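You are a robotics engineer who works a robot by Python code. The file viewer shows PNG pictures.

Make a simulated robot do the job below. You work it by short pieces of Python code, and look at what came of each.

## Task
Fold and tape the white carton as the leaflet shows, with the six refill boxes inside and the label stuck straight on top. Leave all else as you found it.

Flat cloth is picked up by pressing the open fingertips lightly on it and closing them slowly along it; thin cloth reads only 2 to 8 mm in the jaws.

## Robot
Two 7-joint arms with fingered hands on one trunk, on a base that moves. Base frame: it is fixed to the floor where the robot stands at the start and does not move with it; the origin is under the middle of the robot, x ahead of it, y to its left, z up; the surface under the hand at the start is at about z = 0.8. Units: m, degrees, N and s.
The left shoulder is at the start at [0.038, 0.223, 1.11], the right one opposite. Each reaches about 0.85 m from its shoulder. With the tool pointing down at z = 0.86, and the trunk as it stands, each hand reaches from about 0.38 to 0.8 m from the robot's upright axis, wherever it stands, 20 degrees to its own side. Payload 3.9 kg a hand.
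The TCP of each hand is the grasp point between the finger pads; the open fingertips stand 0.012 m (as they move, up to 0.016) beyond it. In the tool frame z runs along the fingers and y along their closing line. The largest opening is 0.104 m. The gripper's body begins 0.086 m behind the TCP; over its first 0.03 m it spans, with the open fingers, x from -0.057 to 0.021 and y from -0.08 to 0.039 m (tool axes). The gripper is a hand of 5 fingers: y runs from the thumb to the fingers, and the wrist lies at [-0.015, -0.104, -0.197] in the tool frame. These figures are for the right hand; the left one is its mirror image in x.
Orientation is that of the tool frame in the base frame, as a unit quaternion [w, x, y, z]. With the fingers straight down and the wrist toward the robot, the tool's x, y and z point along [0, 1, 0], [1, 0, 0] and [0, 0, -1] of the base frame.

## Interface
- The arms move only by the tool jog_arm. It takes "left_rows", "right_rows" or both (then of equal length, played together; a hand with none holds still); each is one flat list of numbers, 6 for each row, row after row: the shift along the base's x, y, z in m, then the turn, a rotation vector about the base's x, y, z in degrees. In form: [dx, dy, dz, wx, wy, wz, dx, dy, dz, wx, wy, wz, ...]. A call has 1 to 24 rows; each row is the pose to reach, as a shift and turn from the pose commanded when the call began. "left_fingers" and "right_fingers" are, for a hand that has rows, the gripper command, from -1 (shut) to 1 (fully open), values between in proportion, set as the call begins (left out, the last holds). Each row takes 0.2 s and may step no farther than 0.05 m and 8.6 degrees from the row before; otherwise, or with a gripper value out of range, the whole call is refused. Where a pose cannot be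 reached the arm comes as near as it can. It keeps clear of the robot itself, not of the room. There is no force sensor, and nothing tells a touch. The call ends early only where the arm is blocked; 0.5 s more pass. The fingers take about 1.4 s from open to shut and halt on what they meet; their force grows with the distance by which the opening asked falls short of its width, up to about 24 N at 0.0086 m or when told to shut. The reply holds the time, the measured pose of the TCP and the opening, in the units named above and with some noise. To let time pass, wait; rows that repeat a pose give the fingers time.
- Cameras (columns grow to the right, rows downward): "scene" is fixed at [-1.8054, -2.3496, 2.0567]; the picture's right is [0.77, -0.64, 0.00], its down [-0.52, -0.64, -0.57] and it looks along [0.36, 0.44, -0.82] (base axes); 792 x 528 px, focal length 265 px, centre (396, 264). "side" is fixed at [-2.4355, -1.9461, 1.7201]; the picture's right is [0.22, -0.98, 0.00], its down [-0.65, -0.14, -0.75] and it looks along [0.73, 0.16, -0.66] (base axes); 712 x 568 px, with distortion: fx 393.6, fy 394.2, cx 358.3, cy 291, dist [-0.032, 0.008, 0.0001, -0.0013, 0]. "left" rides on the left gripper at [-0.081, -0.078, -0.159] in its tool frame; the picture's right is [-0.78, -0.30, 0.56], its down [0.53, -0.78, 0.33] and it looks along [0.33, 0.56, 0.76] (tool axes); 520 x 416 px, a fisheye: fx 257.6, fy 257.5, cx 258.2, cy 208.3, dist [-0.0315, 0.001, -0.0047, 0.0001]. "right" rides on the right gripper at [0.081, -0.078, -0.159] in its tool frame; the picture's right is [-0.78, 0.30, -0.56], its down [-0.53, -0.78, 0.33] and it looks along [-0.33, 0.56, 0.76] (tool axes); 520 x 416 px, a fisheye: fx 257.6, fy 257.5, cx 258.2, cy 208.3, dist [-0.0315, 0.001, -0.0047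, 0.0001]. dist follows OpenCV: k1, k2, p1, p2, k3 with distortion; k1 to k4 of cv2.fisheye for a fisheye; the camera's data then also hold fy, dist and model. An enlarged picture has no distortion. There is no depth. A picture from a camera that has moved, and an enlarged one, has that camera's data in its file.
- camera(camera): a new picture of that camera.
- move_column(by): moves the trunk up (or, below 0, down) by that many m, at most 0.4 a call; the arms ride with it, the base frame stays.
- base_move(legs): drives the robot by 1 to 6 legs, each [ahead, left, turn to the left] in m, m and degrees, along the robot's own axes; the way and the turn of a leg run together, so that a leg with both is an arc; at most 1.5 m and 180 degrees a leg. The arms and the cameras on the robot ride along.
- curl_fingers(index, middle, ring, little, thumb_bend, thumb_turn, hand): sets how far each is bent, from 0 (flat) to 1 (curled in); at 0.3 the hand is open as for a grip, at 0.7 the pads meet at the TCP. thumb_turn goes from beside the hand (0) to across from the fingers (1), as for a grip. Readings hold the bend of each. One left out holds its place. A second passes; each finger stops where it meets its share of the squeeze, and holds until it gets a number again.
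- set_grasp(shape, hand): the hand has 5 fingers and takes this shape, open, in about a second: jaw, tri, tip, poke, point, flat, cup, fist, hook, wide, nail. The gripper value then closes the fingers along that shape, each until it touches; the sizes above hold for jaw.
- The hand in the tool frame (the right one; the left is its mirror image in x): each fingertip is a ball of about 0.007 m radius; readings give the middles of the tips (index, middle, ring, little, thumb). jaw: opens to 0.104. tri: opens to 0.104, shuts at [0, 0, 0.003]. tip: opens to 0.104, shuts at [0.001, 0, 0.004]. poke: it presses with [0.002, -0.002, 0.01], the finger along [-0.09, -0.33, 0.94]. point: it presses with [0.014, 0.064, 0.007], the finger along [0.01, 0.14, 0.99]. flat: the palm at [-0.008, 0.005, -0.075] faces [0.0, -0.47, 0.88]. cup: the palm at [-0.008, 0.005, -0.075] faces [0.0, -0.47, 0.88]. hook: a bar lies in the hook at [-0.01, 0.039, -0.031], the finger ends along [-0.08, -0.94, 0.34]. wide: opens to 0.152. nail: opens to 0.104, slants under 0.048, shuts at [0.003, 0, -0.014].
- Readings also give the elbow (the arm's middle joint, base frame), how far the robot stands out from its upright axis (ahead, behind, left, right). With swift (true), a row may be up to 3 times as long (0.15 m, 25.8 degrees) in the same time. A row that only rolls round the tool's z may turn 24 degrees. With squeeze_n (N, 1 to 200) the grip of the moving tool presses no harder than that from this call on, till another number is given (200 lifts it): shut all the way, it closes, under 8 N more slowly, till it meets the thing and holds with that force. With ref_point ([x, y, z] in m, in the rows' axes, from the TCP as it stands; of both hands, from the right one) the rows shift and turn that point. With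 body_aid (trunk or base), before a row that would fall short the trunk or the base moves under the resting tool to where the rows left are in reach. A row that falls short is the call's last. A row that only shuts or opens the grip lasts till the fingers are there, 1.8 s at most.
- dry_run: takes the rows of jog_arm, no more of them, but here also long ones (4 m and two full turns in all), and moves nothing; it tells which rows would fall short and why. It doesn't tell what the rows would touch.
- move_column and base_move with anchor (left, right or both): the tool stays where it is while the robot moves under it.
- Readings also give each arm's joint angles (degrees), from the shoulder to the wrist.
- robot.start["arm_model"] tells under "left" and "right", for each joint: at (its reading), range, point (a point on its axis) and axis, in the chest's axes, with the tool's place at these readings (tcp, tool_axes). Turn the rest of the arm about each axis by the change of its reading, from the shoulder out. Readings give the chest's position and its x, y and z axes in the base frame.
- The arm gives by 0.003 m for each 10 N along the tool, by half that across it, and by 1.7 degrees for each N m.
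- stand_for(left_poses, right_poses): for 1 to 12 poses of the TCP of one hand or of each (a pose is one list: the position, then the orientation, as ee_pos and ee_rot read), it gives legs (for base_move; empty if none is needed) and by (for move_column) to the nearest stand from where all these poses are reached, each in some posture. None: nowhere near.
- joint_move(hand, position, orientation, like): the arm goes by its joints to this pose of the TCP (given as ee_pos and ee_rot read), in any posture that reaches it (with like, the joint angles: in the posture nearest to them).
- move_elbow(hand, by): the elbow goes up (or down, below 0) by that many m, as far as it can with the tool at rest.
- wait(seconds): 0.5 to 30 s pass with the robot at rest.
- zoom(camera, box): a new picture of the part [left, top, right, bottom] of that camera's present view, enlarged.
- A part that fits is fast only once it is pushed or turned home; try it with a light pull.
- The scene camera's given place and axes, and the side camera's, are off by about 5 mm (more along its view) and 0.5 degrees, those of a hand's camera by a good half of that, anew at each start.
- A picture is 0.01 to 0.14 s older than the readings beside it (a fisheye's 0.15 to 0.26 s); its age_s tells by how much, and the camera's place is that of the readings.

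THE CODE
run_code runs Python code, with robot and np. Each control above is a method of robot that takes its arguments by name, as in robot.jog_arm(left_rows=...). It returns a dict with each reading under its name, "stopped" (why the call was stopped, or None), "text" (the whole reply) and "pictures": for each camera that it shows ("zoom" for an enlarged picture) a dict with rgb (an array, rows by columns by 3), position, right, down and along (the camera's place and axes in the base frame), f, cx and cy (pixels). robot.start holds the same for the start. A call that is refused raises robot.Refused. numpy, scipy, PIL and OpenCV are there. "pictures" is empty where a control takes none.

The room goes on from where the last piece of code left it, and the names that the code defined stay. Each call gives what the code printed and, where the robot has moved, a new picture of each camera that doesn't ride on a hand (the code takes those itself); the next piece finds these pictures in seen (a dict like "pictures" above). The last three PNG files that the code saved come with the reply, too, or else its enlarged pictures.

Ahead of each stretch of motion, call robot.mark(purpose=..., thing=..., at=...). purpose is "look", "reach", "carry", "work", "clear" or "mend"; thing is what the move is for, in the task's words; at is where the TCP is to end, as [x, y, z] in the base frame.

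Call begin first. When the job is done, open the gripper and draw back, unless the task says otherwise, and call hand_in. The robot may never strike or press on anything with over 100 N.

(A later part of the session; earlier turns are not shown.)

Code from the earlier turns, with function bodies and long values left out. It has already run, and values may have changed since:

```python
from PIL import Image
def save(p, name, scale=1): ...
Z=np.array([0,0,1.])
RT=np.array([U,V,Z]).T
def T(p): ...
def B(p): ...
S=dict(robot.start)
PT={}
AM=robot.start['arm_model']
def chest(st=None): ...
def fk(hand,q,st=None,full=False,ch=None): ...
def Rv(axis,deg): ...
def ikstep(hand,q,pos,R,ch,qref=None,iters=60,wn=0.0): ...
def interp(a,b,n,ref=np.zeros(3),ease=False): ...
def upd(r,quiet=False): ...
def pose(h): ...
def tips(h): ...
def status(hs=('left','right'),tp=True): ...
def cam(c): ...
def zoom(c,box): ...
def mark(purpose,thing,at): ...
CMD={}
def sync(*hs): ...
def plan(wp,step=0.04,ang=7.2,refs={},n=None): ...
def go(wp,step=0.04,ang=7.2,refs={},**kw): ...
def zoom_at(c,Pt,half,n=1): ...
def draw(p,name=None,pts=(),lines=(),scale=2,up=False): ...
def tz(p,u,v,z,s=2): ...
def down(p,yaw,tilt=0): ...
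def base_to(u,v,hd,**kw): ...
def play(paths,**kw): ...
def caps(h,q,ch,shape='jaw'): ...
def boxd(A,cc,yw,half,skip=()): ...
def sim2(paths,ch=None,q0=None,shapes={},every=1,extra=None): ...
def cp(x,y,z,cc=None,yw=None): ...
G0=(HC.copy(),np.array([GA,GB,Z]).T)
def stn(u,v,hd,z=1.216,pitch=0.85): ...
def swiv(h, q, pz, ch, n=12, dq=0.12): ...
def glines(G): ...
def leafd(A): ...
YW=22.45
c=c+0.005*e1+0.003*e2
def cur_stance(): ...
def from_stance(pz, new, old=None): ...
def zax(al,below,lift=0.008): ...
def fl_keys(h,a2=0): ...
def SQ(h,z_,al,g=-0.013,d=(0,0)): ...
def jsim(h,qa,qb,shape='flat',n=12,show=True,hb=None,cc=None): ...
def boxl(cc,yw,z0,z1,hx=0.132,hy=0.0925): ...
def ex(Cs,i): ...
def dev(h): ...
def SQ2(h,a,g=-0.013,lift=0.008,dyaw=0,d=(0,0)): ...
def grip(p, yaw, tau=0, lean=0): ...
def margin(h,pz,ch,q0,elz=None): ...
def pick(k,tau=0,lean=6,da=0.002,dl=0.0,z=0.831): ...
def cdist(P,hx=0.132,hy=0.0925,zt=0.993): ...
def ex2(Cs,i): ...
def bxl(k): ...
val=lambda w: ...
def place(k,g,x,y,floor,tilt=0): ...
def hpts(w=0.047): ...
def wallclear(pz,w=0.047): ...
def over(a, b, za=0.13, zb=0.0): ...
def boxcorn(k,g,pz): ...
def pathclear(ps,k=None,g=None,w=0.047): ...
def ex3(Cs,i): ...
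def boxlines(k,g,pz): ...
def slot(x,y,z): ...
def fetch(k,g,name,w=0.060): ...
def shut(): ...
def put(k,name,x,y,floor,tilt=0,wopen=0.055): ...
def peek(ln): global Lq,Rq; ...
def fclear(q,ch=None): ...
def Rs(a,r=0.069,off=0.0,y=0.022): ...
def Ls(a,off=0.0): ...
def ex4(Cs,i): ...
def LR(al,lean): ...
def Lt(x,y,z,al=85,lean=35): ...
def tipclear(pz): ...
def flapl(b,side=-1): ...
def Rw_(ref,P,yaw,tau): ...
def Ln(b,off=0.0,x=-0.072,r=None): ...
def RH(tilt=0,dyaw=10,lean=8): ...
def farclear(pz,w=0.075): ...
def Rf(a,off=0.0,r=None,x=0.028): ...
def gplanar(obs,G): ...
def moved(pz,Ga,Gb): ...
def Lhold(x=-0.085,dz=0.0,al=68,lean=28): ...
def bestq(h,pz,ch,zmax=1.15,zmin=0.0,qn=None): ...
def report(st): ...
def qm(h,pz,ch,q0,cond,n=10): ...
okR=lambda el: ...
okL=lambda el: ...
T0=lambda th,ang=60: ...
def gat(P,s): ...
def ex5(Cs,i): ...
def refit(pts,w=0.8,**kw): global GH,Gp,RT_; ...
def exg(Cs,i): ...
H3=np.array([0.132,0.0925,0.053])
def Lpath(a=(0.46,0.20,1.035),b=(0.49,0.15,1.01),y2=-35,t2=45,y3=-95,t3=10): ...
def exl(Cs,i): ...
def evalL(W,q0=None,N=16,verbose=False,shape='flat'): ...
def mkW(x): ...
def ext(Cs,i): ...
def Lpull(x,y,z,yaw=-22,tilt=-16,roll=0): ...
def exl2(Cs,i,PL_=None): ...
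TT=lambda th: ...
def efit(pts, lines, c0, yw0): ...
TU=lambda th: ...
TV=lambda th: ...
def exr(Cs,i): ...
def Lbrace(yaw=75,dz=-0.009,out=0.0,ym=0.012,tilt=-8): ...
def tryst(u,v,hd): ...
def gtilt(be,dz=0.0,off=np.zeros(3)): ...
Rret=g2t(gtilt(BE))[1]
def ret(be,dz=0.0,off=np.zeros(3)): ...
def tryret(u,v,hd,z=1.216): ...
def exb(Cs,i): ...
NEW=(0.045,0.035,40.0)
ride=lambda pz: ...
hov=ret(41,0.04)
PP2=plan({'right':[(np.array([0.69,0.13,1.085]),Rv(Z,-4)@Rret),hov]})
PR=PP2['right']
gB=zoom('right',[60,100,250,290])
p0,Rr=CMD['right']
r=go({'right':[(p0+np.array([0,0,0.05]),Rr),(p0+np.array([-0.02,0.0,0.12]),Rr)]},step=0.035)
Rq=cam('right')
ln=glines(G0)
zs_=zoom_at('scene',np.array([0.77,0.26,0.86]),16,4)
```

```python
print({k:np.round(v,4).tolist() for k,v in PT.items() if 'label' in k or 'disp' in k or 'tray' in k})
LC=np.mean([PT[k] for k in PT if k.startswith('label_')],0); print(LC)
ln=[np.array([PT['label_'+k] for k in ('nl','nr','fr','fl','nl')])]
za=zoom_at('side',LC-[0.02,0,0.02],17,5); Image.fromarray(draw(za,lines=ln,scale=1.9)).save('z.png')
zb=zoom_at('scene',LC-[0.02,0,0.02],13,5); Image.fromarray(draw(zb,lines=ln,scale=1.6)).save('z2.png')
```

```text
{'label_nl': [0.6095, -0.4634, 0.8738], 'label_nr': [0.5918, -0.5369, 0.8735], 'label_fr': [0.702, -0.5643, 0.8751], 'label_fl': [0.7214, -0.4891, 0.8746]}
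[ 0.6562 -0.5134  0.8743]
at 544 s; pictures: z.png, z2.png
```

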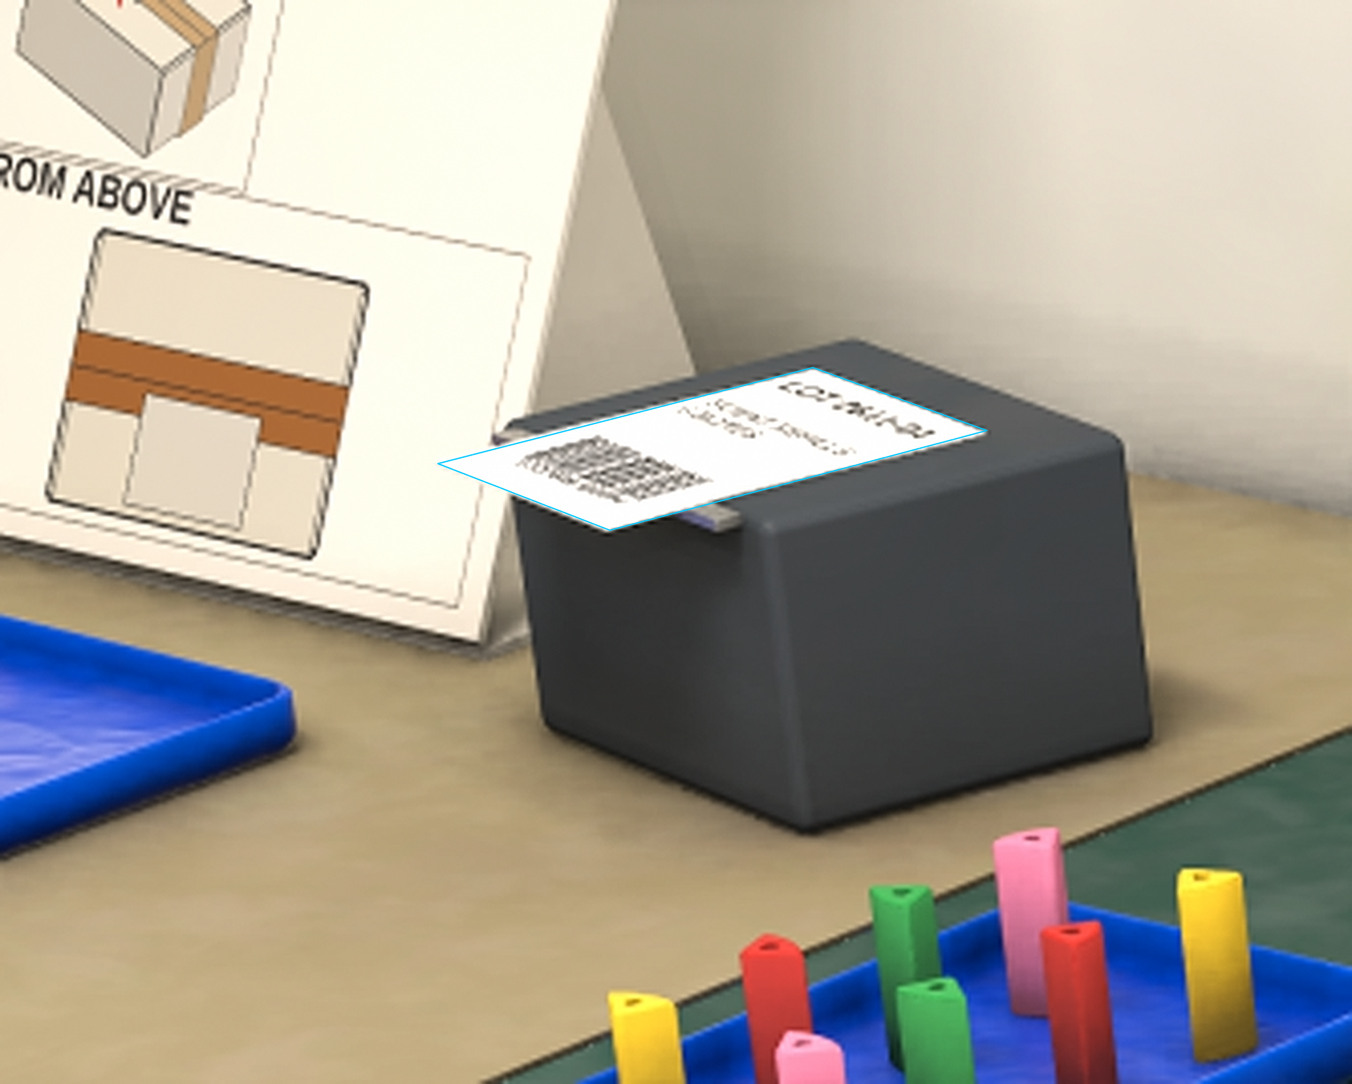

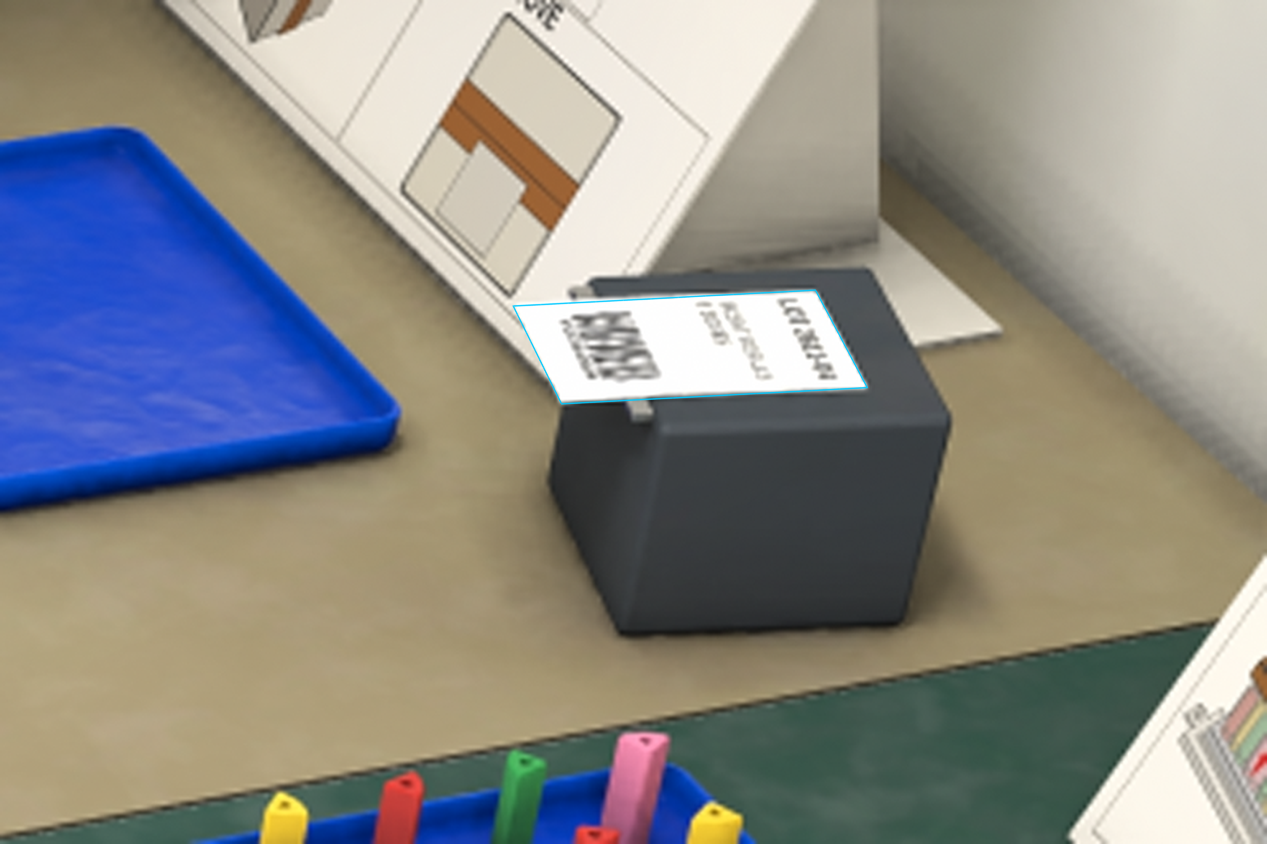

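```python
ld=(PT['label_fl']+PT['label_fr']-PT['label_nl']-PT['label_nr'])/2; ld[2]=0; ld/=np.linalg.norm(ld); ll=np.cross(Z,ld); LN=(PT['label_nl']+PT['label_nr'])/2; LYAW=np.degrees(np.arctan2(ld[1],ld[0])); print(LN,LYAW)
lc=lambda p:np.array([(p-LN)@ld,(p-LN)@ll,p[2]]).round(4)
print('bar front right',lc(tz(za,721,520,0.872,1.9)),lc(tz(zb,636,411,0.872,1.6)),'bar front left',lc(tz(za,494,437,0.872,1.9)),lc(tz(zb,569,288,0.872,1.6)),'foot',lc(tz(za,806,832,0.80,1.9)),lc(tz(zb,620,634,0.80,1.6)))
TH_=30
def Lpick(d=0.0135,s=0.0,z=0.874,th=TH_): return down(LN*[1,1,0]+d*ld+s*ll+z*Z,LYAW,90-th)
def Lplace(x=0.04,y=-0.047,z=0.93,th=TH_): return down(cp(x,y,z),YW+90,90-th)
prek=Lpick(-0.06,0,0.895)
W=[down([0.62,0.10,1.01],8,12),down([0.53,-0.22,0.99],-6,42),prek]
PP=plan({'right':W},step=0.045); PR=PP['right']
def exq(Cs,i):
    return 'leaf %.3f'%leafd(Cs['right'])+' box %.3f %s '%boxd(Cs['right'],c,YW,H3)+' minz %.3f'%min(min(a_[2],b_[2])-r_ for a_,b_,r_ in Cs['right'].values())
qq=sim2(PP,extra=exq,every=2)
seq=interp(prek,Lpick(),2)+interp(Lpick(),Lpick(-0.08,0,0.95),2); seq+=interp(seq[-1],Lplace(z=0.99),8)+interp(Lplace(z=0.99),Lplace(),2)
q2=sim2({'right':seq},q0=qq,extra=exq)
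```

```text
[ 0.6007 -0.5002  0.8737] -13.455888408036301
bar front right [ 0.0277 -0.0455  0.872 ] [ 0.0269 -0.0428  0.872 ] bar front left [0.0267 0.0527 0.872 ] [0.0255 0.0536 0.872 ] foot [ 0.0332 -0.058   0.8   ] [ 0.0337 -0.0562  0.8   ]
0 r [ 53  35 -31  74  29 -77  43] e0.000 el[ 0.48 -0.12  1.06]  | 0.100 cam-cam leaf 0.097 box 0.126 elbow  minz 0.948
2 r [ 46  41 -31  99  23 -91  55] e0.000 el[ 0.48 -0.16  1.05]  | 0.025 cam-cam leaf 0.112 box 0.112 thumb  minz 0.976
4 r [  39   47  -31  121   17 -103   64] e0.000 el[ 0.47 -0.21  1.04]  | 0.021 cam-cam leaf 0.134 box 0.093 thumb  minz 0.973
6 r [  24   60  -28  139    9 -105   75] e0.000 el[ 0.44 -0.29  1.06]  | 0.060 fore-cam leaf 0.160 box 0.081 thumb  minz 0.988
8 r [ -6  87 -20 144   2 -99 104] e0.057 el[ 0.42 -0.37  1.19]  | 0.150 fore-cam leaf 0.154 box 0.105 thumb  minz 0.970
10 r [ -14  113  -46  144  -17 -100  142] e0.085 el[ 0.43 -0.33  1.32]  | 0.245 fore-cam leaf 0.167 box 0.154 cam  minz 0.975
12 r [ -19  115  -65  144  -34 -108  159] e0.024 el[ 0.43 -0.33  1.32]  | 0.310 fore-upper leaf 0.200 box 0.188 cam  minz 0.957
14 r [ -23  110  -76  134  -40 -113  172] e0.000 el[ 0.43 -0.34  1.29]  | 0.310 fore-upper leaf 0.205 box 0.228 cam  minz 0.934
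16 r [  24  103 -121  117  -47 -107  172] e0.011 el[ 0.38 -0.4   1.26]  | 0.310 fore-upper leaf 0.191 box 0.283 cam  minz 0.899
18 r [  43   93 -147   98  -38 -111  172] e0.073 el[ 0.39 -0.39  1.21]  | 0.310 fore-upper leaf 0.182 box 0.318 upper  minz 0.864
19 r [  30   89 -140   93  -33 -112  172] e0.102 el[ 0.4  -0.38  1.19]  | 0.310 fore-upper leaf 0.192 box 0.318 upper  minz 0.851
0 r [  19   88 -125   87  -32 -105  172] e0.101 el[ 0.4  -0.38  1.18]  | 0.310 fore-upper leaf 0.166 box 0.318 upper  minz 0.841
1 r [   3   87 -104   79  -33  -98  172] e0.099 el[ 0.4  -0.38  1.18]  | 0.310 fore-upper leaf 0.144 box 0.317 upper  minz 0.830
2 r [  21   94 -126   93  -36 -106  172] e0.093 el[ 0.4  -0.39  1.21]  | 0.310 fore-upper leaf 0.183 box 0.318 upper  minz 0.871
3 r [  69  122 -147  104  -65  -90  172] e0.042 el[ 0.25 -0.45  1.26]  | 0.310 fore-upper leaf 0.204 box 0.318 upper  minz 0.920
4 r [  51  109 -147  110  -67 -107  172] e0.019 el[ 0.33 -0.42  1.26]  | 0.310 fore-upper leaf 0.212 box 0.318 upper  minz 0.917
5 r [  46  108 -146  116  -79 -108  169] e0.000 el[ 0.34 -0.42  1.26]  | 0.310 fore-upper leaf 0.233 box 0.297 cam  minz 0.920
6 r [  43  107 -140  121  -91 -104  162] e0.000 el[ 0.35 -0.41  1.26]  | 0.310 fore-upper leaf 0.245 box 0.268 thumb  minz 0.925
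7 r [  41  106 -134  125 -100  -96  157] e0.000 el[ 0.35 -0.41  1.26]  | 0.310 fore-upper leaf 0.257 box 0.201 thumb  minz 0.930
8 r [  41  105 -126  129 -106  -84  154] e0.000 el[ 0.36 -0.41  1.26]  | 0.303 fore-fing leaf 0.269 box 0.135 thumb  minz 0.935
9 r [  43  102 -118  132 -109  -71  155] e0.000 el[ 0.37 -0.4   1.24]  | 0.232 fore-fing leaf 0.282 box 0.073 thumb  minz 0.940
10 r [  47   95 -110  133 -110  -57  157] e0.000 el[ 0.4  -0.39  1.22]  | 0.164 fore-fing leaf 0.293 box 0.038 thumb  minz 0.945
11 r [  52   86 -104  130 -112  -44  164] e0.000 el[ 0.43 -0.36  1.18]  | 0.100 wrist-fing leaf 0.291 box 0.043 thumb  minz 0.950
12 r [  50   82 -105  125 -113  -48  163] e0.000 el[ 0.44 -0.34  1.17]  | 0.118 wrist-fing leaf 0.276 box 0.013 thumb  minz 0.920
13 r [  48   78 -107  120 -114  -51  162] e0.000 el[ 0.45 -0.33  1.15]  | 0.133 thumb-fing leaf 0.261 box -0.017 thumb  minz 0.890
at 544 s; pictures: none, as the robot has not moved
```

```python
Rb0=down([0.655,0.10,1.0],14,14)
def trylab(NEW,verbose=False,z=1.214):
    keep=dict(CMD); P1=plan({'right':[Rb0]})['right']; ch=chest(); q=np.array(S['right_joint angles'],float)
    for pz in P1: q,e=ikstep('right',q,B(pz[0]),RT@pz[1],ch)
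    chN=stn(*NEW,z,0.9); rd=lambda pz:from_stance(pz,cur_stance(),NEW)
    a=rd(Rb0); seq=interp(a,prek,9)+interp(prek,Lpick(),2)+interp(Lpick(),Lpick(-0.08,0,0.95),3); seq+=interp(seq[-1],Lplace(z=0.99),14)+interp(Lplace(z=0.99),Lplace(),2)
    qs=[q]; em=0; els=[]
    for pz in seq:
        q,e=ikstep('right',q,B(pz[0]),RT@pz[1],chN); qs.append(q); em=max(em,e); els.append(T(fk('right',q,full=True,ch=chN)[2][3]))
    qs=np.array(qs); print(NEW,'ride to',a[0].round(2),'e%.3f'%em,'jump',np.abs(np.diff(qs,axis=0)).max().round(),'pick',qs[11].round().astype(int),els[10].round(2),'place',qs[-1].round().astype(int),els[-1].round(2),'q4max',qs[:,3].max().round(),'left ride',rd(CMD['left'])[0].round(2))
    if verbose: print(qs.round().astype(int))
for st in [(-0.06,-0.02,10),(-0.06,-0.05,10),(-0.04,-0.05,5),(-0.04,0.0,0),(-0.08,-0.08,15),(-0.02,-0.02,0),(-0.08,-0.12,20)]: trylab(st)
trylab((-0.06,-0.05,10),True)
```

```text
(-0.06, -0.02, 10) ride to [ 0.51 -0.27  1.  ] e0.090 jump 31.0 pick [  16   44  -17   58 -104  -28  155] [ 0.11 -0.45  0.99] place [  90   16 -147   79  -96  -66  172] [ 0.32 -0.26  1.19] q4max 116.0 left ride [0.43 0.02 0.97]
(-0.06, -0.05, 10) ride to [ 0.51 -0.3   1.  ] e0.089 jump 31.0 pick [ 16  43 -19  63 -95 -30 145] [ 0.11 -0.47  0.98] place [  89   12 -147   76  -93  -65  172] [ 0.32 -0.27  1.19] q4max 116.0 left ride [ 0.43 -0.01  0.97]
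(-0.04, -0.05, 5) ride to [ 0.5  -0.35  1.  ] e0.000 jump 23.0 pick [ 18  39 -20  64 -99 -27 144] [ 0.1  -0.46  0.97] place [ 27   5 -31  75 -68  51  92] [ 0.15 -0.28  0.93] q4max 116.0 left ride [ 0.45 -0.05  0.97]
(-0.04, 0.0, 0) ride to [ 0.48 -0.35  1.  ] e0.000 jump 44.0 pick [  30   38  -28   50 -117  -26  166] [ 0.11 -0.42  0.99] place [ 28   7 -31  74 -66  57  91] [ 0.14 -0.25  0.93] q4max 116.0 left ride [ 0.45 -0.05  0.97]
(-0.08, -0.08, 15) ride to [ 0.51 -0.28  1.  ] e0.090 jump 36.0 pick [ 12  46 -20  66 -85 -35 138] [ 0.11 -0.5   0.99] place [  89   13 -147   73  -91  -64  172] [ 0.32 -0.27  1.18] q4max 117.0 left ride [0.4  0.   0.97]
(-0.02, -0.02, 0) ride to [ 0.5  -0.37  1.  ] e0.000 jump 36.0 pick [  22   38  -22   60 -111  -24  155] [ 0.11 -0.44  0.97] place [ 28   9 -38  78 -62  50  91] [ 0.15 -0.28  0.93] q4max 116.0 left ride [ 0.47 -0.07  0.97]
(-0.08, -0.12, 20) ride to [ 0.52 -0.27  1.  ] e0.075 jump 39.0 pick [  6  51 -21  74 -73 -44 131] [ 0.13 -0.55  1.  ] place [  86   16 -142   74  -90  -60  172] [ 0.33 -0.29  1.17] q4max 118.0 left ride [0.39 0.   0.97]
(-0.06, -0.05, 10) ride to [ 0.51 -0.3   1.  ] e0.089 jump 31.0 pick [ 16  43 -19  63 -95 -30 145] [ 0.11 -0.47  0.98] place [  89   12 -147   76  -93  -65  172] [ 0.32 -0.27  1.19] q4max 116.0 left ride [ 0.43 -0.01  0.97]
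[[  37   50  -29  116   19  -91   58]
 [  31   53  -28  116   15  -82   60]
 [  25   57  -27  116    9  -74   64]
 [  18   59  -25  115    2  -66   69]
 [  12   60  -23  113   -7  -59   75]
 [   6   60  -21  110  -17  -53   82]
 [   2   58  -18  106  -29  -47   90]
 [  -2   55  -14  100  -43  -41   99]
 [  -4   50  -10   94  -59  -35  111]
 [  -3   47   -8   86  -80  -33  128]
 [   6   45  -13   75  -86  -31  135]
 [  16   43  -19   63  -95  -30  145]
 [   6   45  -10   77  -84  -28  131]
 [  -3   46   -4   89  -73  -29  119]
 [ -11   49    1   99  -64  -32  111]
 [ -13   49    0  103  -67  -29  114]
 [ -13   49   -1  106  -70  -25  117]
 [ -13   49   -3  108  -75  -21  120]
 [ -12   48   -5  110  -80  -16  125]
 [  -9   48   -8  111  -88  -12  132]
 [  -5   49  -14  111  -99  -10  144]
 [   2   53  -24  111 -106  -12  153]
 [  12   55  -36  110 -112  -13  162]
 [  23   55  -48  108 -119  -14  171]
 [  43   56  -72  106 -113  -21  172]
 [  69   51 -103  102 -104  -33  172]
 [  89   37 -131   98  -94  -48  172]
 [  96   24 -143   92  -90  -58  172]
 [  98   14 -147   85  -91  -62  172]
 [  94   13 -147   81  -92  -64  172]
 [  89   12 -147   76  -93  -65  172]]
at 544 s; pictures: none, as the robot has not moved
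```

```python
P1=plan({'right':[Rb0]})['right']; qb=np.array(S['right_joint angles'],float); ch=chest()
for pz in P1: qb,e=ikstep('right',qb,B(pz[0]),RT@pz[1],ch)
rngR=np.array(AM['right']['range']); print(rngR.tolist())
def trylab2(NEW,z=1.214,th=32,mid=(0.50,-0.33,1.0,15,50),verbose=False,dswiv=0):
    chN=stn(*NEW,z,0.9); a=from_stance(Rb0,cur_stance(),NEW); pk=Lpick(th=th); pre_=Lpick(-0.06,0,0.90,th=th); M=down(mid[:3],mid[3],90-mid[4]); up_=Lpick(-0.05,0,0.93,th=th+5)
    seq=interp(a,pre_,8)+interp(pre_,pk,2)+interp(pk,up_,2)+interp(up_,M,6)+interp(M,Lplace(z=1.0,th=35),9)+interp(Lplace(z=1.0,th=35),Lplace(),2)
    q=qb.copy(); qs=[q]; em=0; els=[]
    for pz in seq:
        q,e=ikstep('right',q,B(pz[0]),RT@pz[1],chN,iters=25); qs.append(q); em=max(em,e); els.append(T(fk('right',q,full=True,ch=chN)[2][3]))
    qs=np.array(qs); mg=np.minimum(qs-rngR[:,0],rngR[:,1]-qs).min()
    print(NEW,z,'e%.3f'%em,'travel',np.abs(np.diff(qs,axis=0)).sum().round(),'jump',np.abs(np.diff(qs,axis=0)).max().round(),'margin',mg.round(),'min|q6|',np.abs(qs[:,5]).min().round(),'pick',qs[10].round().astype(int),els[9].round(2),'place',qs[-1].round().astype(int),els[-1].round(2))
    if verbose: print(qs.round().astype(int))
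for st in [(-0.06,-0.02,10),(-0.04,-0.05,5),(-0.04,0.0,0),(-0.06,0.03,-5),(-0.06,-0.05,-5),(-0.08,-0.10,0),(-0.04,-0.02,-12)]: trylab2(st)
for st in [(-0.06,-0.02,10),(-0.06,-0.05,0)]: trylab2(st,1.12)
```

```text
[[-66.0, 170.0], [-23.0, 147.0], [-147.0, 147.0], [2.0, 144.0], [-164.0, 164.0], [-115.0, 115.0], [-172.0, 172.0]]
(-0.06, -0.02, 10) 1.214 e0.000 travel 1140.0 jump 31.0 margin 21.0 min|q6| 1.0 pick [  15   44  -14   60 -102  -24  151] [ 0.11 -0.44  0.99] place [ 43  29 -64  78 -14  36  63] [ 0.22 -0.34  1.  ]
(-0.04, -0.05, 5) 1.214 e0.000 travel 1073.0 jump 31.0 margin 24.0 min|q6| 1.0 pick [ 18  39 -17  65 -96 -23 139] [ 0.1  -0.46  0.97] place [ 52  23 -80  75   4  33  51] [ 0.24 -0.36  1.02]
(-0.04, 0.0, 0) 1.214 e0.000 travel 1104.0 jump 41.0 margin 15.0 min|q6| 10.0 pick [ 31  11  36  52 -71  25  61] [ 0.15 -0.3   0.95] place [ 23  -8  -9  74 -88  73  95] [ 0.11 -0.18  0.92]
(-0.06, 0.03, -5) 1.214 e0.000 travel 1237.0 jump 34.0 margin 20.0 min|q6| 0.0 pick [ 47  16  34  22 -56  32  38] [ 0.16 -0.32  1.01] place [ 51  17 -72  64 -16  49  67] [ 0.17 -0.29  1.01]
(-0.06, -0.05, -5) 1.214 e0.000 travel 1145.0 jump 47.0 margin 1.0 min|q6| 4.0 pick [  37   28  -33   46 -113  -23  156] [ 0.11 -0.43  0.99] place [  30  -22   -2   57 -100   77   88] [ 0.11 -0.17  0.96]
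(-0.08, -0.1, 0) 1.214 e0.000 travel 1098.0 jump 36.0 margin 24.0 min|q6| 3.0 pick [ 33  28 -29  53 -98 -25 138] [ 0.1  -0.47  0.98] place [ 62   3 -93  50  17  43  48] [ 0.22 -0.32  1.06]
(-0.04, -0.02, -12) 1.214 e0.000 travel 1206.0 jump 40.0 margin 24.0 min|q6| 2.0 pick [ 43   3  30  35 -64  27  44] [ 0.15 -0.32  0.98] place [ 57   5 -85  58  -3  46  60] [ 0.19 -0.31  1.03]
(-0.06, -0.02, 10) 1.12 e0.188 travel 1208.0 jump 25.0 margin 0.0 min|q6| 13.0 pick [ 11  44   2  77 -59 -13 100] [ 0.09 -0.45  0.89] place [-66 147  34  96 -94 -57 172] [ 0.28 -0.36  1.22]
(-0.06, -0.05, 0) 1.12 e0.000 travel 1023.0 jump 19.0 margin 22.0 min|q6| 1.0 pick [ 27  32  -9  72 -54 -11  85] [ 0.09 -0.44  0.88] place [  83   17 -112   78   51   39   32] [ 0.27 -0.35  1.07]
at 544 s; pictures: none, as the robot has not moved
```

```python
def trylab3(NEW,am=None,q0=None,th=31,verbose=False,lab=''):
    chN=stn(*NEW,1.214,0.9); a=from_stance(Rb0,cur_stance(),NEW); pk=Lpick(th=th); pre_=Lpick(-0.06,0,0.895,th=th); up_=Lpick(-0.05,0,0.93,th=th)
    keep=CMD['right']; CMD['right']=a; ap=plan({'right':([am] if am else [])+[pre_]})['right']; CMD['right']=keep
    seq=ap+interp(pre_,pk,2)+interp(pk,up_,2)+interp(up_,Lplace(z=1.0),14)+interp(Lplace(z=1.0),Lplace(),2)
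    q=(qb if q0 is None else q0).copy(); qs=[q]; em=0; els=[]
    for pz in seq:
        q,e=ikstep('right',q,B(pz[0]),RT@pz[1],chN,iters=25); qs.append(q); em=max(em,e); els.append(T(fk('right',q,full=True,ch=chN)[2][3]))
    qs=np.array(qs); mg=np.minimum(qs-rngR[:,0],rngR[:,1]-qs).min(); k=len(ap)+2
    print(lab,NEW,'n',len(ap),'e%.3f'%em,'trav',np.abs(np.diff(qs,axis=0)).sum().round(),'jump',np.abs(np.diff(qs,axis=0)).max().round(),'mg',mg.round(),'min|q6|',np.abs(qs[:k,5]).min().round(),np.abs(qs[k:,5]).min().round(),'pick',qs[k].round().astype(int),els[k-1].round(2),'place',qs[-1].round().astype(int),els[-1].round(2))
    if verbose: print(qs.round().astype(int))
NEW=(-0.05,-0.04,3.0); ch=chest()
sw=swiv('right',qb,Rb0,ch,n=12)
for q in sw[::3]:
    el=T(fk('right',q,full=True,ch=ch)[2][3]); trylab3(NEW,q0=q,lab='elz %.3f q6 %d'%(el[2],q[5]))
print()
for yw_,tl in [(-20,35),(0,35),(15,40),(15,55),(30,50),(-35,55),(-10,75)]:
    trylab3(NEW,am=down([0.54,-0.40,0.96],yw_,tl),lab='via %d %d'%(yw_,tl))
```

```text
elz 1.187 q6 -77 (-0.05, -0.04, 3.0) n 8 e0.106 trav 769.0 jump 17.0 mg 0.0 min|q6| 56.0 32.0 pick [ 54  51 -94  58 -60 -52 155] [ 0.16 -0.49  1.08] place [  89    5 -147   72  -94  -66  172] [ 0.3  -0.26  1.19]
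elz 1.158 q6 -80 (-0.05, -0.04, 3.0) n 8 e0.106 trav 835.0 jump 20.0 mg 0.0 min|q6| 51.0 26.0 pick [ 46  51 -78  58 -68 -46 152] [ 0.15 -0.49  1.06] place [  89    5 -147   72  -94  -66  172] [ 0.3  -0.26  1.19]
elz 1.126 q6 -83 (-0.05, -0.04, 3.0) n 8 e0.106 trav 919.0 jump 23.0 mg 0.0 min|q6| 45.0 22.0 pick [ 38  49 -60  58 -76 -41 149] [ 0.13 -0.49  1.04] place [  89    5 -147   72  -94  -66  172] [ 0.3  -0.26  1.19]
elz 1.089 q6 -87 (-0.05, -0.04, 3.0) n 8 e0.106 trav 1015.0 jump 23.0 mg 0.0 min|q6| 36.0 17.0 pick [ 30  44 -42  58 -88 -33 147] [ 0.12 -0.47  1.01] place [  89    5 -147   72  -94  -66  172] [ 0.3  -0.26  1.19]
elz 1.047 q6 -90 (-0.05, -0.04, 3.0) n 8 e0.000 trav 885.0 jump 27.0 mg 23.0 min|q6| 21.0 2.0 pick [  24   37  -21   58 -106  -24  149] [ 0.1  -0.45  0.98] place [ 30   6 -34  71 -63  52  89] [ 0.15 -0.28  0.94]
elz 1.004 q6 -93 (-0.05, -0.04, 3.0) n 8 e0.000 trav 864.0 jump 18.0 mg 21.0 min|q6| 5.0 1.0 pick [ 26  10  32  58 -60  19  55] [ 0.13 -0.32  0.93] place [ 35  12 -46  72 -48  45  83] [ 0.17 -0.3   0.95]
elz 0.967 q6 -95 (-0.05, -0.04, 3.0) n 8 e0.000 trav 743.0 jump 16.0 mg 20.0 min|q6| 3.0 1.0 pick [ 24  16  20  58 -34  14  40] [ 0.12 -0.35  0.93] place [ 45  18 -66  72 -21  38  68] [ 0.21 -0.33  0.99]
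elz 0.943 q6 -95 (-0.05, -0.04, 3.0) n 8 e0.000 trav 680.0 jump 16.0 mg 19.0 min|q6| 3.0 1.0 pick [ 23  19  14  58 -13  13  24] [ 0.11 -0.37  0.93] place [ 52  20 -78  72  -2  36  56] [ 0.23 -0.34  1.02]
elz 0.933 q6 -94 (-0.05, -0.04, 3.0) n 8 e0.000 trav 713.0 jump 15.0 mg 21.0 min|q6| 3.0 1.0 pick [22 22  9 58  6 12 10] [ 0.11 -0.38  0.94] place [ 57  21 -87  72  13  37  47] [ 0.24 -0.35  1.04]

via -20 35 (-0.05, -0.04, 3.0) n 8 e0.106 trav 1154.0 jump 25.0 mg 0.0 min|q6| 25.0 5.0 pick [  25   39  -25   58 -102  -26  148] [ 0.11 -0.45  0.98] place [  89    5 -147   72  -94  -66  172] [ 0.3  -0.26  1.19]
via 0 35 (-0.05, -0.04, 3.0) n 10 e0.000 trav 839.0 jump 15.0 mg 24.0 min|q6| 1.0 1.0 pick [ 24  15  22  58 -39  15  43] [ 0.12 -0.34  0.93] place [ 43  17 -62  72 -26  39  71] [ 0.2  -0.33  0.99]
via 15 40 (-0.05, -0.04, 3.0) n 13 e0.000 trav 897.0 jump 15.0 mg 24.0 min|q6| 1.0 1.0 pick [22 21 10 58  4 12 12] [ 0.11 -0.38  0.94] place [ 57  21 -86  72  11  37  48] [ 0.24 -0.35  1.04]
via 15 55 (-0.05, -0.04, 3.0) n 14 e0.000 trav 827.0 jump 15.0 mg 24.0 min|q6| 3.0 1.0 pick [ 22  19  13  58 -10  13  23] [ 0.11 -0.37  0.94] place [ 52  20 -79  72   0  36  55] [ 0.23 -0.34  1.02]
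via 30 50 (-0.05, -0.04, 3.0) n 17 e0.000 trav 1223.0 jump 40.0 mg 24.0 min|q6| 5.0 23.0 pick [ 41  50 -69  58 108  43 -30] [ 0.14 -0.49  1.05] place [  69   19 -108   72   42   43   30] [ 0.27 -0.34  1.09]
via -35 55 (-0.05, -0.04, 3.0) n 11 e0.106 trav 982.0 jump 23.0 mg 0.0 min|q6| 41.0 19.0 pick [ 34  47 -51  58 -81 -37 148] [ 0.12 -0.48  1.02] place [  89    5 -147   72  -94  -66  172] [ 0.3  -0.26  1.19]
via -10 75 (-0.05, -0.04, 3.0) n 14 e0.106 trav 1124.0 jump 23.0 mg 0.0 min|q6| 30.0 14.0 pick [ 27  41 -33  58 -95 -29 147] [ 0.11 -0.46  0.99] place [  89    5 -147   72  -94  -66  172] [ 0.3  -0.26  1.19]
at 544 s; pictures: none, as the robot has not moved
```

```python
Rb0=down([0.685,0.115,1.0],38,24); P1=plan({'right':[Rb0]}); PR=P1['right']
qq=sim2(P1,extra=exq); qb=qq['right']
trylab3(NEW,verbose=True)
rd=lambda pz:from_stance(pz,cur_stance(),NEW)
# the ride
x,y,h=cur_stance()
for f in np.linspace(0,1,6):
    st=(x+f*(NEW[0]-x),y+f*(NEW[1]-y),h+f*(NEW[2]-h)); chf=stn(*st,1.214,0.9); Cr=caps('right',qb,chf); Cl=caps('left',qq['left'],chf)
    print(round(f,1),'leaf %.3f'%leafd(Cr),'Lbox',boxd(Cl,c,YW,H3),'Rbox',boxd(Cr,c,YW,H3))
keep=dict(CMD); CMD['left']=rd(CMD['left']); CMD['right']=rd(Rb0); Lhov=(np.array([0.46,0.265,0.985]),down([0,0,0],52,-2)[1]@Rv([0,1,0],5))
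prek=Lpick(-0.06,0,0.895,th=31); PP=plan({'right':[prek],'left':[Lhov]}); CMD.update(keep)
q2=sim2(PP,ch=stn(*NEW,1.214,0.9),q0=qq,extra=lambda Cs,i:exq(Cs,i)+' '+ex4(Cs,i))
```

```text
0 r [ 53  35 -30  71  30 -74  39] e0.000 el[ 0.48 -0.12  1.06]  | 0.107 cam-cam leaf 0.092 box 0.127 elbow  minz 0.943
1 r [ 49  39 -29  81  31 -73  40] e0.000 el[ 0.48 -0.15  1.05]  | 0.083 cam-cam leaf 0.089 box 0.141 elbow  minz 0.949
2 r [ 44  43 -28  89  31 -70  39] e0.000 el[ 0.47 -0.18  1.05]  | 0.063 cam-cam leaf 0.088 box 0.146 thumb  minz 0.956
3 r [ 39  47 -27  97  31 -67  39] e0.000 el[ 0.47 -0.21  1.04]  | 0.055 cam-cam leaf 0.091 box 0.137 thumb  minz 0.963
4 r [ 34  52 -25 104  31 -63  39] e0.000 el[ 0.46 -0.24  1.05]  | 0.060 cam-cam leaf 0.098 box 0.130 thumb  minz 0.969
5 r [ 29  56 -23 109  30 -58  39] e0.000 el[ 0.45 -0.26  1.05]  | 0.074 cam-cam leaf 0.102 box 0.124 thumb  minz 0.976
6 r [ 27  58 -22 111  30 -56  39] e0.000 el[ 0.44 -0.28  1.06]  | 0.082 cam-cam leaf 0.105 box 0.122 thumb  minz 0.978
 (-0.05, -0.04, 3.0) n 7 e0.000 trav 780.0 jump 15.0 mg 33.0 min|q6| 3.0 1.0 pick [ 24  14  23  58 -41  15  44] [ 0.12 -0.34  0.93] place [ 43  17 -61  72 -28  39  72] [ 0.2  -0.33  0.98]
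[[ 27  58 -22 111  30 -56  39]
 [ 24  57 -21 110  26 -52  40]
 [ 17  56 -17 109  15 -44  46]
 [ 10  51 -12 105   3 -36  50]
 [  5  44  -6 101 -10 -28  54]
 [  3  33   2  94 -23 -16  55]
 [  5  22  12  86 -35  -3  54]
 [  7  17  18  83 -38   3  52]
 [ 15  15  20  71 -40   9  49]
 [ 24  14  23  58 -41  15  44]
 [ 15  18  17  74 -40   5  53]
 [  8  23  13  86 -37  -4  58]
 [  4  27   8  91 -34  -3  60]
 [  2  30   3  95 -32  -2  62]
 [  1  33  -1  98 -30  -1  63]
 [  1  36  -5 101 -29   1  64]
 [  2  38 -10 103 -27   3  66]
 [  5  40 -16 104 -27   5  67]
 [  9  42 -23 104 -26   7  68]
 [ 15  42 -30 104 -26   9  70]
 [ 21  42 -37 103 -26  11  72]
 [ 27  40 -44 101 -26  14  74]
 [ 34  37 -51  98 -27  17  76]
 [ 40  33 -56  94 -27  21  78]
 [ 45  28 -60  89 -28  26  80]
 [ 49  21 -64  82 -28  31  81]
 [ 45  19 -62  77 -28  35  77]
 [ 43  17 -61  72 -28  39  72]]
0.0 leaf 0.105 Lbox (0.054, 'thumb') Rbox (0.12, 'thumb')
0.2 leaf 0.078 Lbox (0.054, 'thumb') Rbox (0.115, 'thumb')
0.4 leaf 0.099 Lbox (0.054, 'thumb') Rbox (0.136, 'thumb')
0.6 leaf 0.129 Lbox (0.054, 'thumb') Rbox (0.201, 'thumb')
0.8 leaf 0.169 Lbox (0.055, 'fing') Rbox (0.283, 'thumb')
1.0 leaf 0.218 Lbox (0.063, 'fing') Rbox (0.344, 'cam')
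0 r [ 25  57 -21 110  28 -53  40] e0.000 el[ 0.08 -0.53  1.05] l [  84   -1  -90   78   54 -109  112] e0.000 el[0.28 0.18 1.18]  | 0.102 cam-cam leaf 0.211 box 0.342 cam  minz 0.972 Lmaxv 0.245
1 r [ 20  57 -19 110  21 -48  43] e0.000 el[ 0.07 -0.53  1.05] l [  84    5  -90   83   54 -109  112] e0.000 el[0.28 0.21 1.18]  | 0.146 cam-cam leaf 0.206 box 0.339 cam  minz 0.959 Lmaxv 0.277
2 r [ 15  55 -16 108  13 -43  46] e0.000 el[ 0.05 -0.52  1.03] l [  85   11  -89   87   54 -109  112] e0.000 el[0.27 0.24 1.18]  | 0.197 cam-cam leaf 0.201 box 0.336 cam  minz 0.944 Lmaxv 0.310
3 r [ 11  52 -13 106   5 -38  49] e0.000 el[ 0.04 -0.51  1.02] l [  85   16  -89   91   54 -108  111] e0.000 el[0.26 0.27 1.18]  | 0.249 cam-cam leaf 0.197 box 0.335 cam  minz 0.930 Lmaxv 0.343
4 r [  7  48  -9 103  -3 -32  52] e0.000 el[ 0.03 -0.5   0.99] l [  85   22  -89   93   54 -107  109] e0.000 el[0.25 0.3  1.18]  | 0.301 cam-cam leaf 0.194 box 0.336 cam  minz 0.916 Lmaxv 0.373
5 r [  5  42  -5 100 -12 -26  53] e0.000 el[ 0.02 -0.48  0.97] l [  86   27  -89   95   54 -106  107] e0.000 el[0.24 0.33 1.19]  | 0.326 upper-upper leaf 0.192 box 0.339 cam  minz 0.901 Lmaxv 0.401
6 r [  4  35   1  96 -20 -19  54] e0.000 el[ 0.02 -0.45  0.95] l [  86   32  -89   96   54 -104  105] e0.000 el[0.23 0.36 1.19]  | 0.326 upper-upper leaf 0.191 box 0.343 cam  minz 0.878 Lmaxv 0.427
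7 r [  4  28   7  90 -28 -10  54] e0.000 el[ 0.02 -0.41  0.93] l [  86   37  -89   97   53 -102  102] e0.000 el[0.21 0.38 1.19]  | 0.326 upper-upper leaf 0.187 box 0.349 cam  minz 0.856 Lmaxv 0.450
8 r [  6  20  14  85 -35  -1  52] e0.000 el[ 0.03 -0.38  0.91] l [  87   41  -89   96   53 -100   99] e0.000 el[0.2  0.4  1.19]  | 0.326 upper-upper leaf 0.183 box 0.356 cam  minz 0.841 Lmaxv 0.468
9 r [  7  17  18  83 -36   3  51] e0.000 el[ 0.03 -0.36  0.91] l [ 87  43 -89  96  53 -99  98] e0.000 el[0.19 0.41 1.2 ]  | 0.326 upper-upper leaf 0.182 box 0.359 cam  minz 0.836 Lmaxv 0.475
at 544 s; pictures: none, as the robot has not moved
```

```python
mark('reach','label',Lpick()[0])
r=play(P1); print(r['stopped'])
r=base_to(*NEW); print(r['stopped']); sync()
upd(robot.set_grasp(shape='tri',hand='right')); status()
p,R=pose('right'); print(((tips('right')-p)@R).round(4))
ln=[np.array([PT['label_'+k] for k in ('nl','nr','fr','fl','nl')])]
Rq=cam('right'); Image.fromarray(draw(Rq,lines=ln,scale=1.9)).save('h.png')
```

```text
None
None
left tcp [ 0.4405 -0.0649  0.9661] q [  84   -3  -90   76   54 -108  112] elbow [0.28  0.165 1.176] bend [0.2, 0.2, 0.05, 0.01, 0.21, 0.93] w 0.1218
   tips [[0.4995, -0.0239, 0.9668], [0.4903, -0.0059, 0.9649], [0.4895, 0.0188, 0.9835], [0.4646, 0.0226, 1.0032], [0.3992, -0.1135, 0.9676]]
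right tcp [ 0.5164 -0.3682  1.0007] q [ 26  57 -21 111  30 -56  39] elbow [ 0.089 -0.528  1.062] bend [0.3, 0.31, 0.93, 0.93, 0.33, 0.97] w 0.1036
   tips [[0.5709, -0.3589, 1.0209], [0.5711, -0.3759, 1.021], [0.4883, -0.3944, 1.0443], [0.4859, -0.4047, 1.049], [0.4632, -0.3686, 0.975]]
t 549.5 robot [-0.051 -0.042] 2.9 chest [-0.072 -0.044  1.216] pitch 1.0 [-0.329, 0.062]
[[ 0.0087  0.0581  0.0038]
 [-0.0083  0.0582  0.0037]
 [-0.0259 -0.0081 -0.0514]
 [-0.0361 -0.0085 -0.0567]
 [ 0.0001 -0.059   0.0018]]
at 549 s; pictures: scene, side, h.png
```

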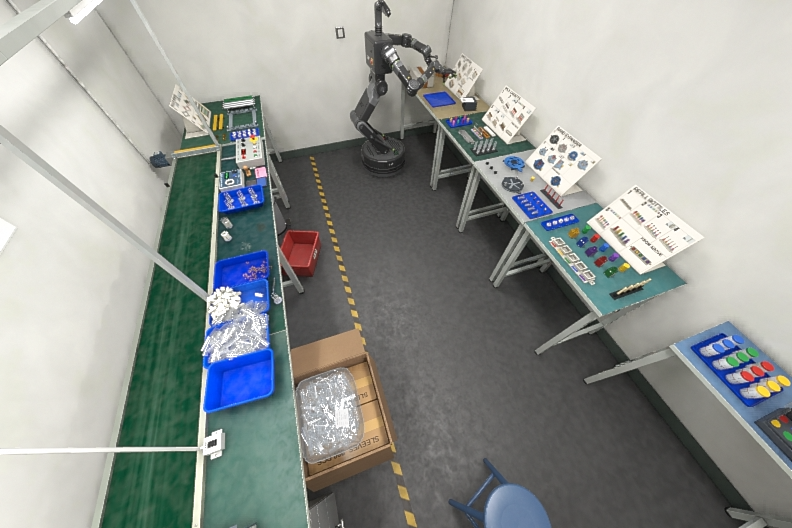

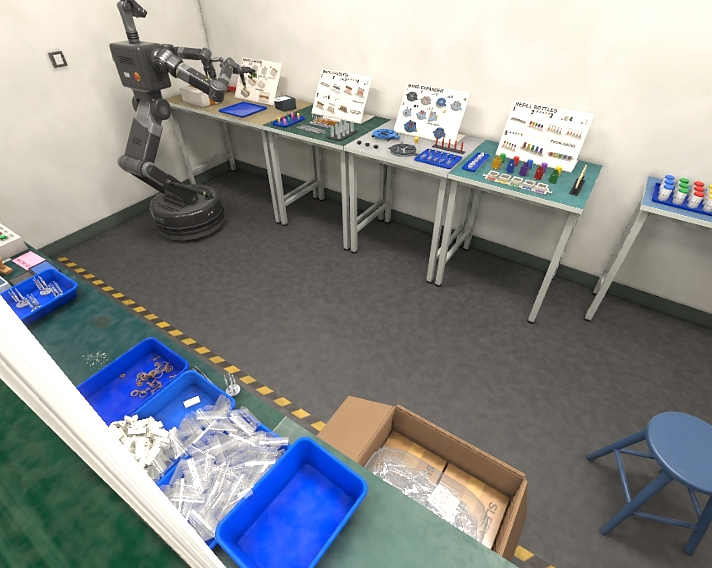

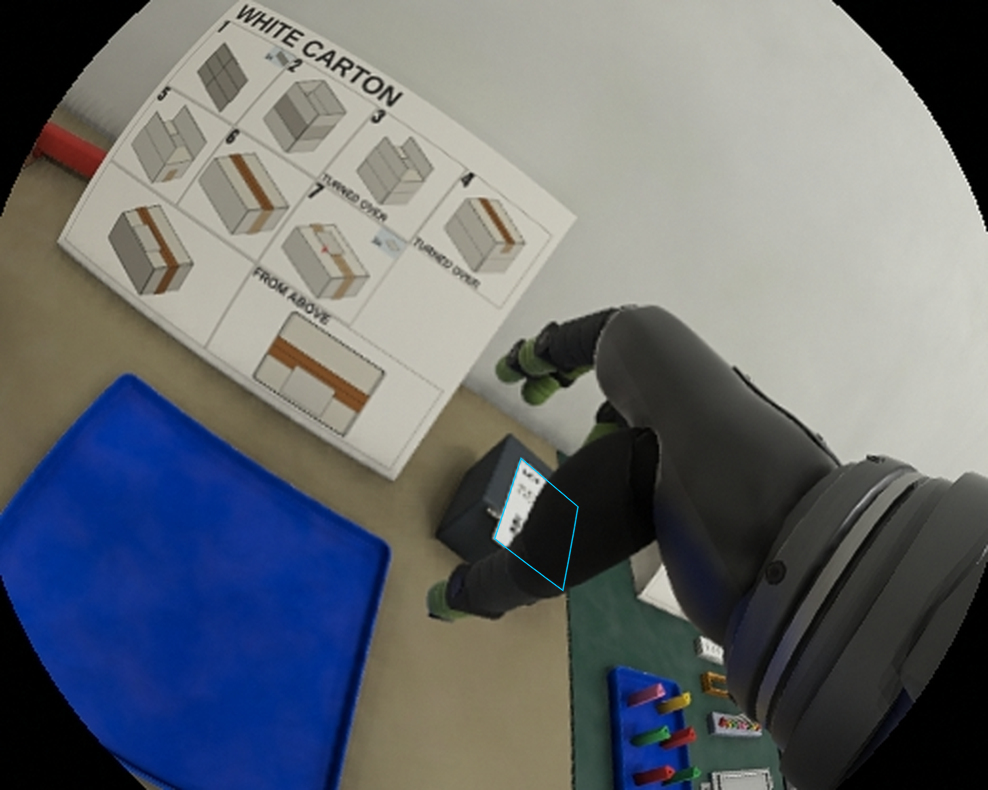

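```python
zq=zoom('right',[120,152,215,247]); save(zq,'z.png',1.8)
zL1=zoom('right',[235,228,305,298]); Image.fromarray(draw(zL1,lines=ln,scale=1.6)).save('z2.png')
```

```text
at 549 s; pictures: z.png, z2.png
```

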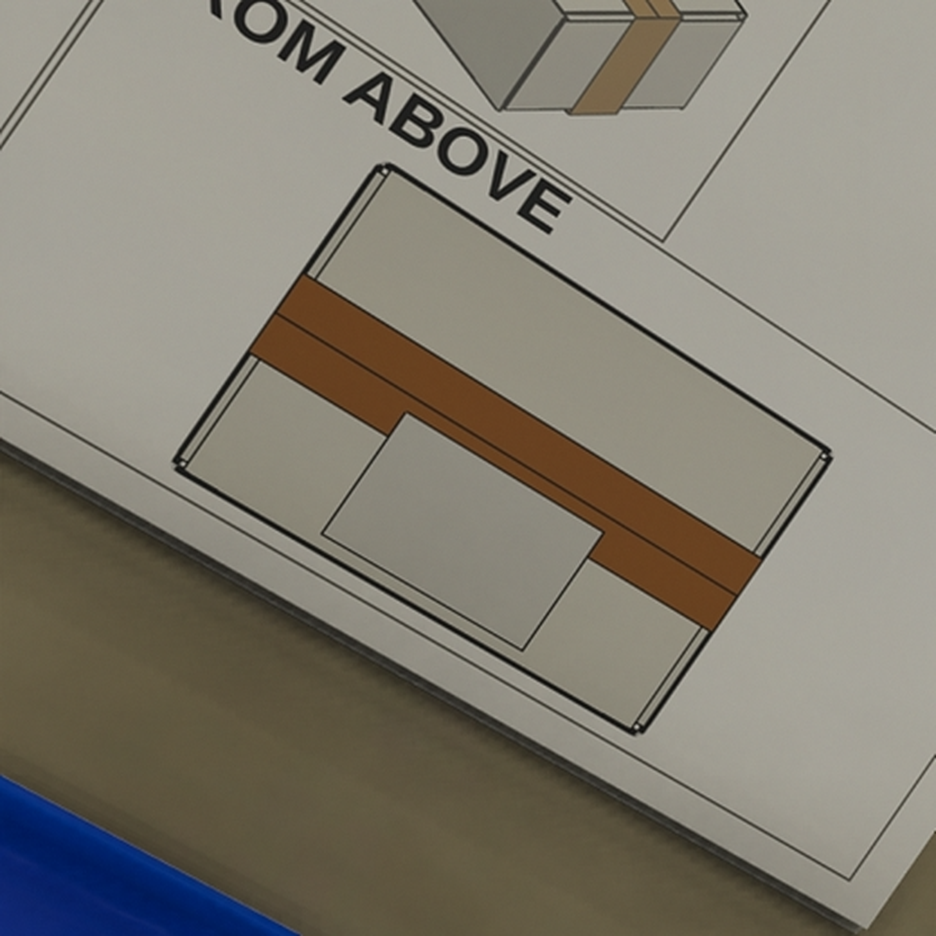

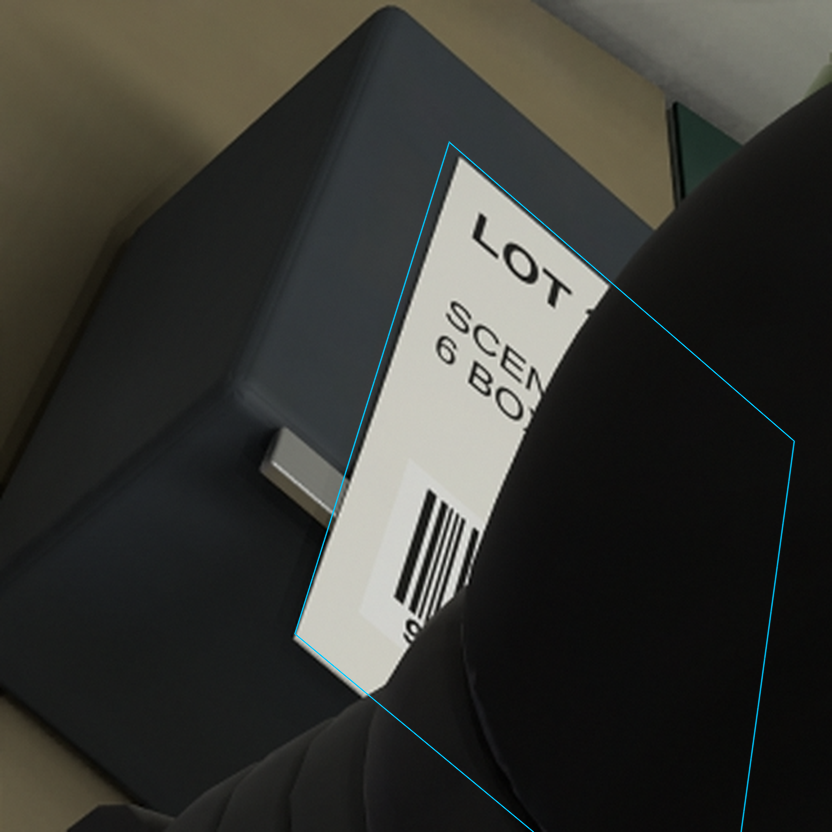

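```python
import cv2
Hm=cv2.getPerspectiveTransform(np.float32([[383,162],[833,456],[639,736],[173,465]]),np.float32([[-.132,.0925],[.132,.0925],[.132,-.0925],[-.132,-.0925]]))
lp=cv2.perspectiveTransform(np.float32([[[406,411],[604,533],[522,651],[323,534]]]),Hm)[0]; print(lp.round(4),lp.mean(0).round(4))
Lhov=(np.array([0.485,0.225,0.99]),down([0,0,0],52,-2)[1]@Rv([0,1,0],5))
prek=Lpick(-0.045,0,0.885,th=31)
PP=plan({'right':[Lpick(-0.075,0.02,0.925,th=40),prek],'left':[Lhov]})
q2=sim2(PP,extra=lambda Cs,i:exq(Cs,i)+' '+ex4(Cs,i),every=2)
r=play(PP,right_fingers=val(0.032)); print(r['stopped'],dev('right')); status()
p,R=pose('right'); print(((tips('right')-p)@R).round(4)); print([lc(t).tolist() for t in tips('right')])
Rq=cam('right'); Image.fromarray(draw(Rq,lines=ln,scale=1.9)).save('h.png')
za=zoom_at('side',LN,17,4); Image.fromarray(draw(za,lines=ln,scale=1.4)).save('z.png')
```

```text
[[-0.0573 -0.0081]
 [ 0.0569 -0.0083]
 [ 0.0568 -0.0847]
 [-0.0565 -0.0844]] [-0.     -0.0464]
0 r [ 24  57 -20 111  27 -55  40] e0.000 el[ 0.08 -0.53  1.05] l [  84   -1  -90   78   54 -108  112] e0.000 el[0.28 0.17 1.18]  | 0.101 cam-cam leaf 0.214 box 0.346 cam  minz 0.976 Lmaxv 0.241
2 r [ 14  55 -14 111  10 -47  49] e0.000 el[ 0.05 -0.53  1.03] l [  85   10  -89   85   54 -108  111] e0.000 el[0.28 0.23 1.18]  | 0.195 cam-cam leaf 0.211 box 0.340 cam  minz 0.953 Lmaxv 0.305
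4 r [  5  45  -7 105 -10 -35  56] e0.000 el[ 0.03 -0.49  0.98] l [  86   21  -89   90   54 -106  108] e0.000 el[0.26 0.29 1.19]  | 0.305 cam-cam leaf 0.205 box 0.338 cam  minz 0.915 Lmaxv 0.364
6 r [  4  29   5  92 -34 -15  62] e0.000 el[ 0.02 -0.42  0.93] l [  87   30  -89   91   54 -103  103] e0.000 el[0.24 0.34 1.19]  | 0.326 upper-upper leaf 0.190 box 0.347 cam  minz 0.859 Lmaxv 0.414
8 r [ 10  14  21  78 -48   7  58] e0.000 el[ 0.05 -0.35  0.91] l [  87   36  -89   90   54 -101   99] e0.000 el[0.22 0.37 1.2 ]  | 0.326 upper-upper leaf 0.168 box 0.361 cam  minz 0.836 Lmaxv 0.440
None (array([0.0014, 0.0006, 0.0014]), array([ 0., -0., -0.]))
left tcp [0.4847 0.2275 0.9886] q [ 93  36 -97  90  59 -97 101] elbow [0.222 0.372 1.223] bend [0.2, 0.2, 0.05, 0.01, 0.21, 0.93] w 0.1218
   tips [[0.5354, 0.2783, 0.989], [0.5232, 0.2943, 0.9871], [0.518, 0.3186, 1.0057], [0.4929, 0.3179, 1.0254], [0.4527, 0.1723, 0.9904]]
right tcp [ 0.5583 -0.4891  0.8864] q [ 10  15  20  78 -43   7  54] elbow [ 0.051 -0.35   0.907] bend [0.58, 0.58, 0.95, 0.96, 0.58, 1.0] w 0.0314
   tips [[0.5748, -0.4836, 0.9039], [0.5714, -0.5019, 0.9037], [0.5027, -0.5017, 0.9099], [0.4941, -0.5116, 0.9113], [0.5488, -0.487, 0.8638]]
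t 552.4 robot [-0.051 -0.042] 2.9 chest [-0.073 -0.042  1.214] pitch 1.0 [-0.329, 0.062]
[[ 0.0092  0.0226  0.0036]
 [-0.0093  0.0229  0.0046]
 [-0.0252 -0.0062 -0.0559]
 [-0.0368 -0.0081 -0.0619]
 [-0.0001 -0.0244  0.0033]]
[[-0.029, 0.01, 0.9039], [-0.028, -0.0085, 0.9037], [-0.0949, -0.0243, 0.9099], [-0.101, -0.0359, 0.9113], [-0.0535, 0.0008, 0.8638]]
at 552 s; pictures: scene, side, h.png, z.png
```

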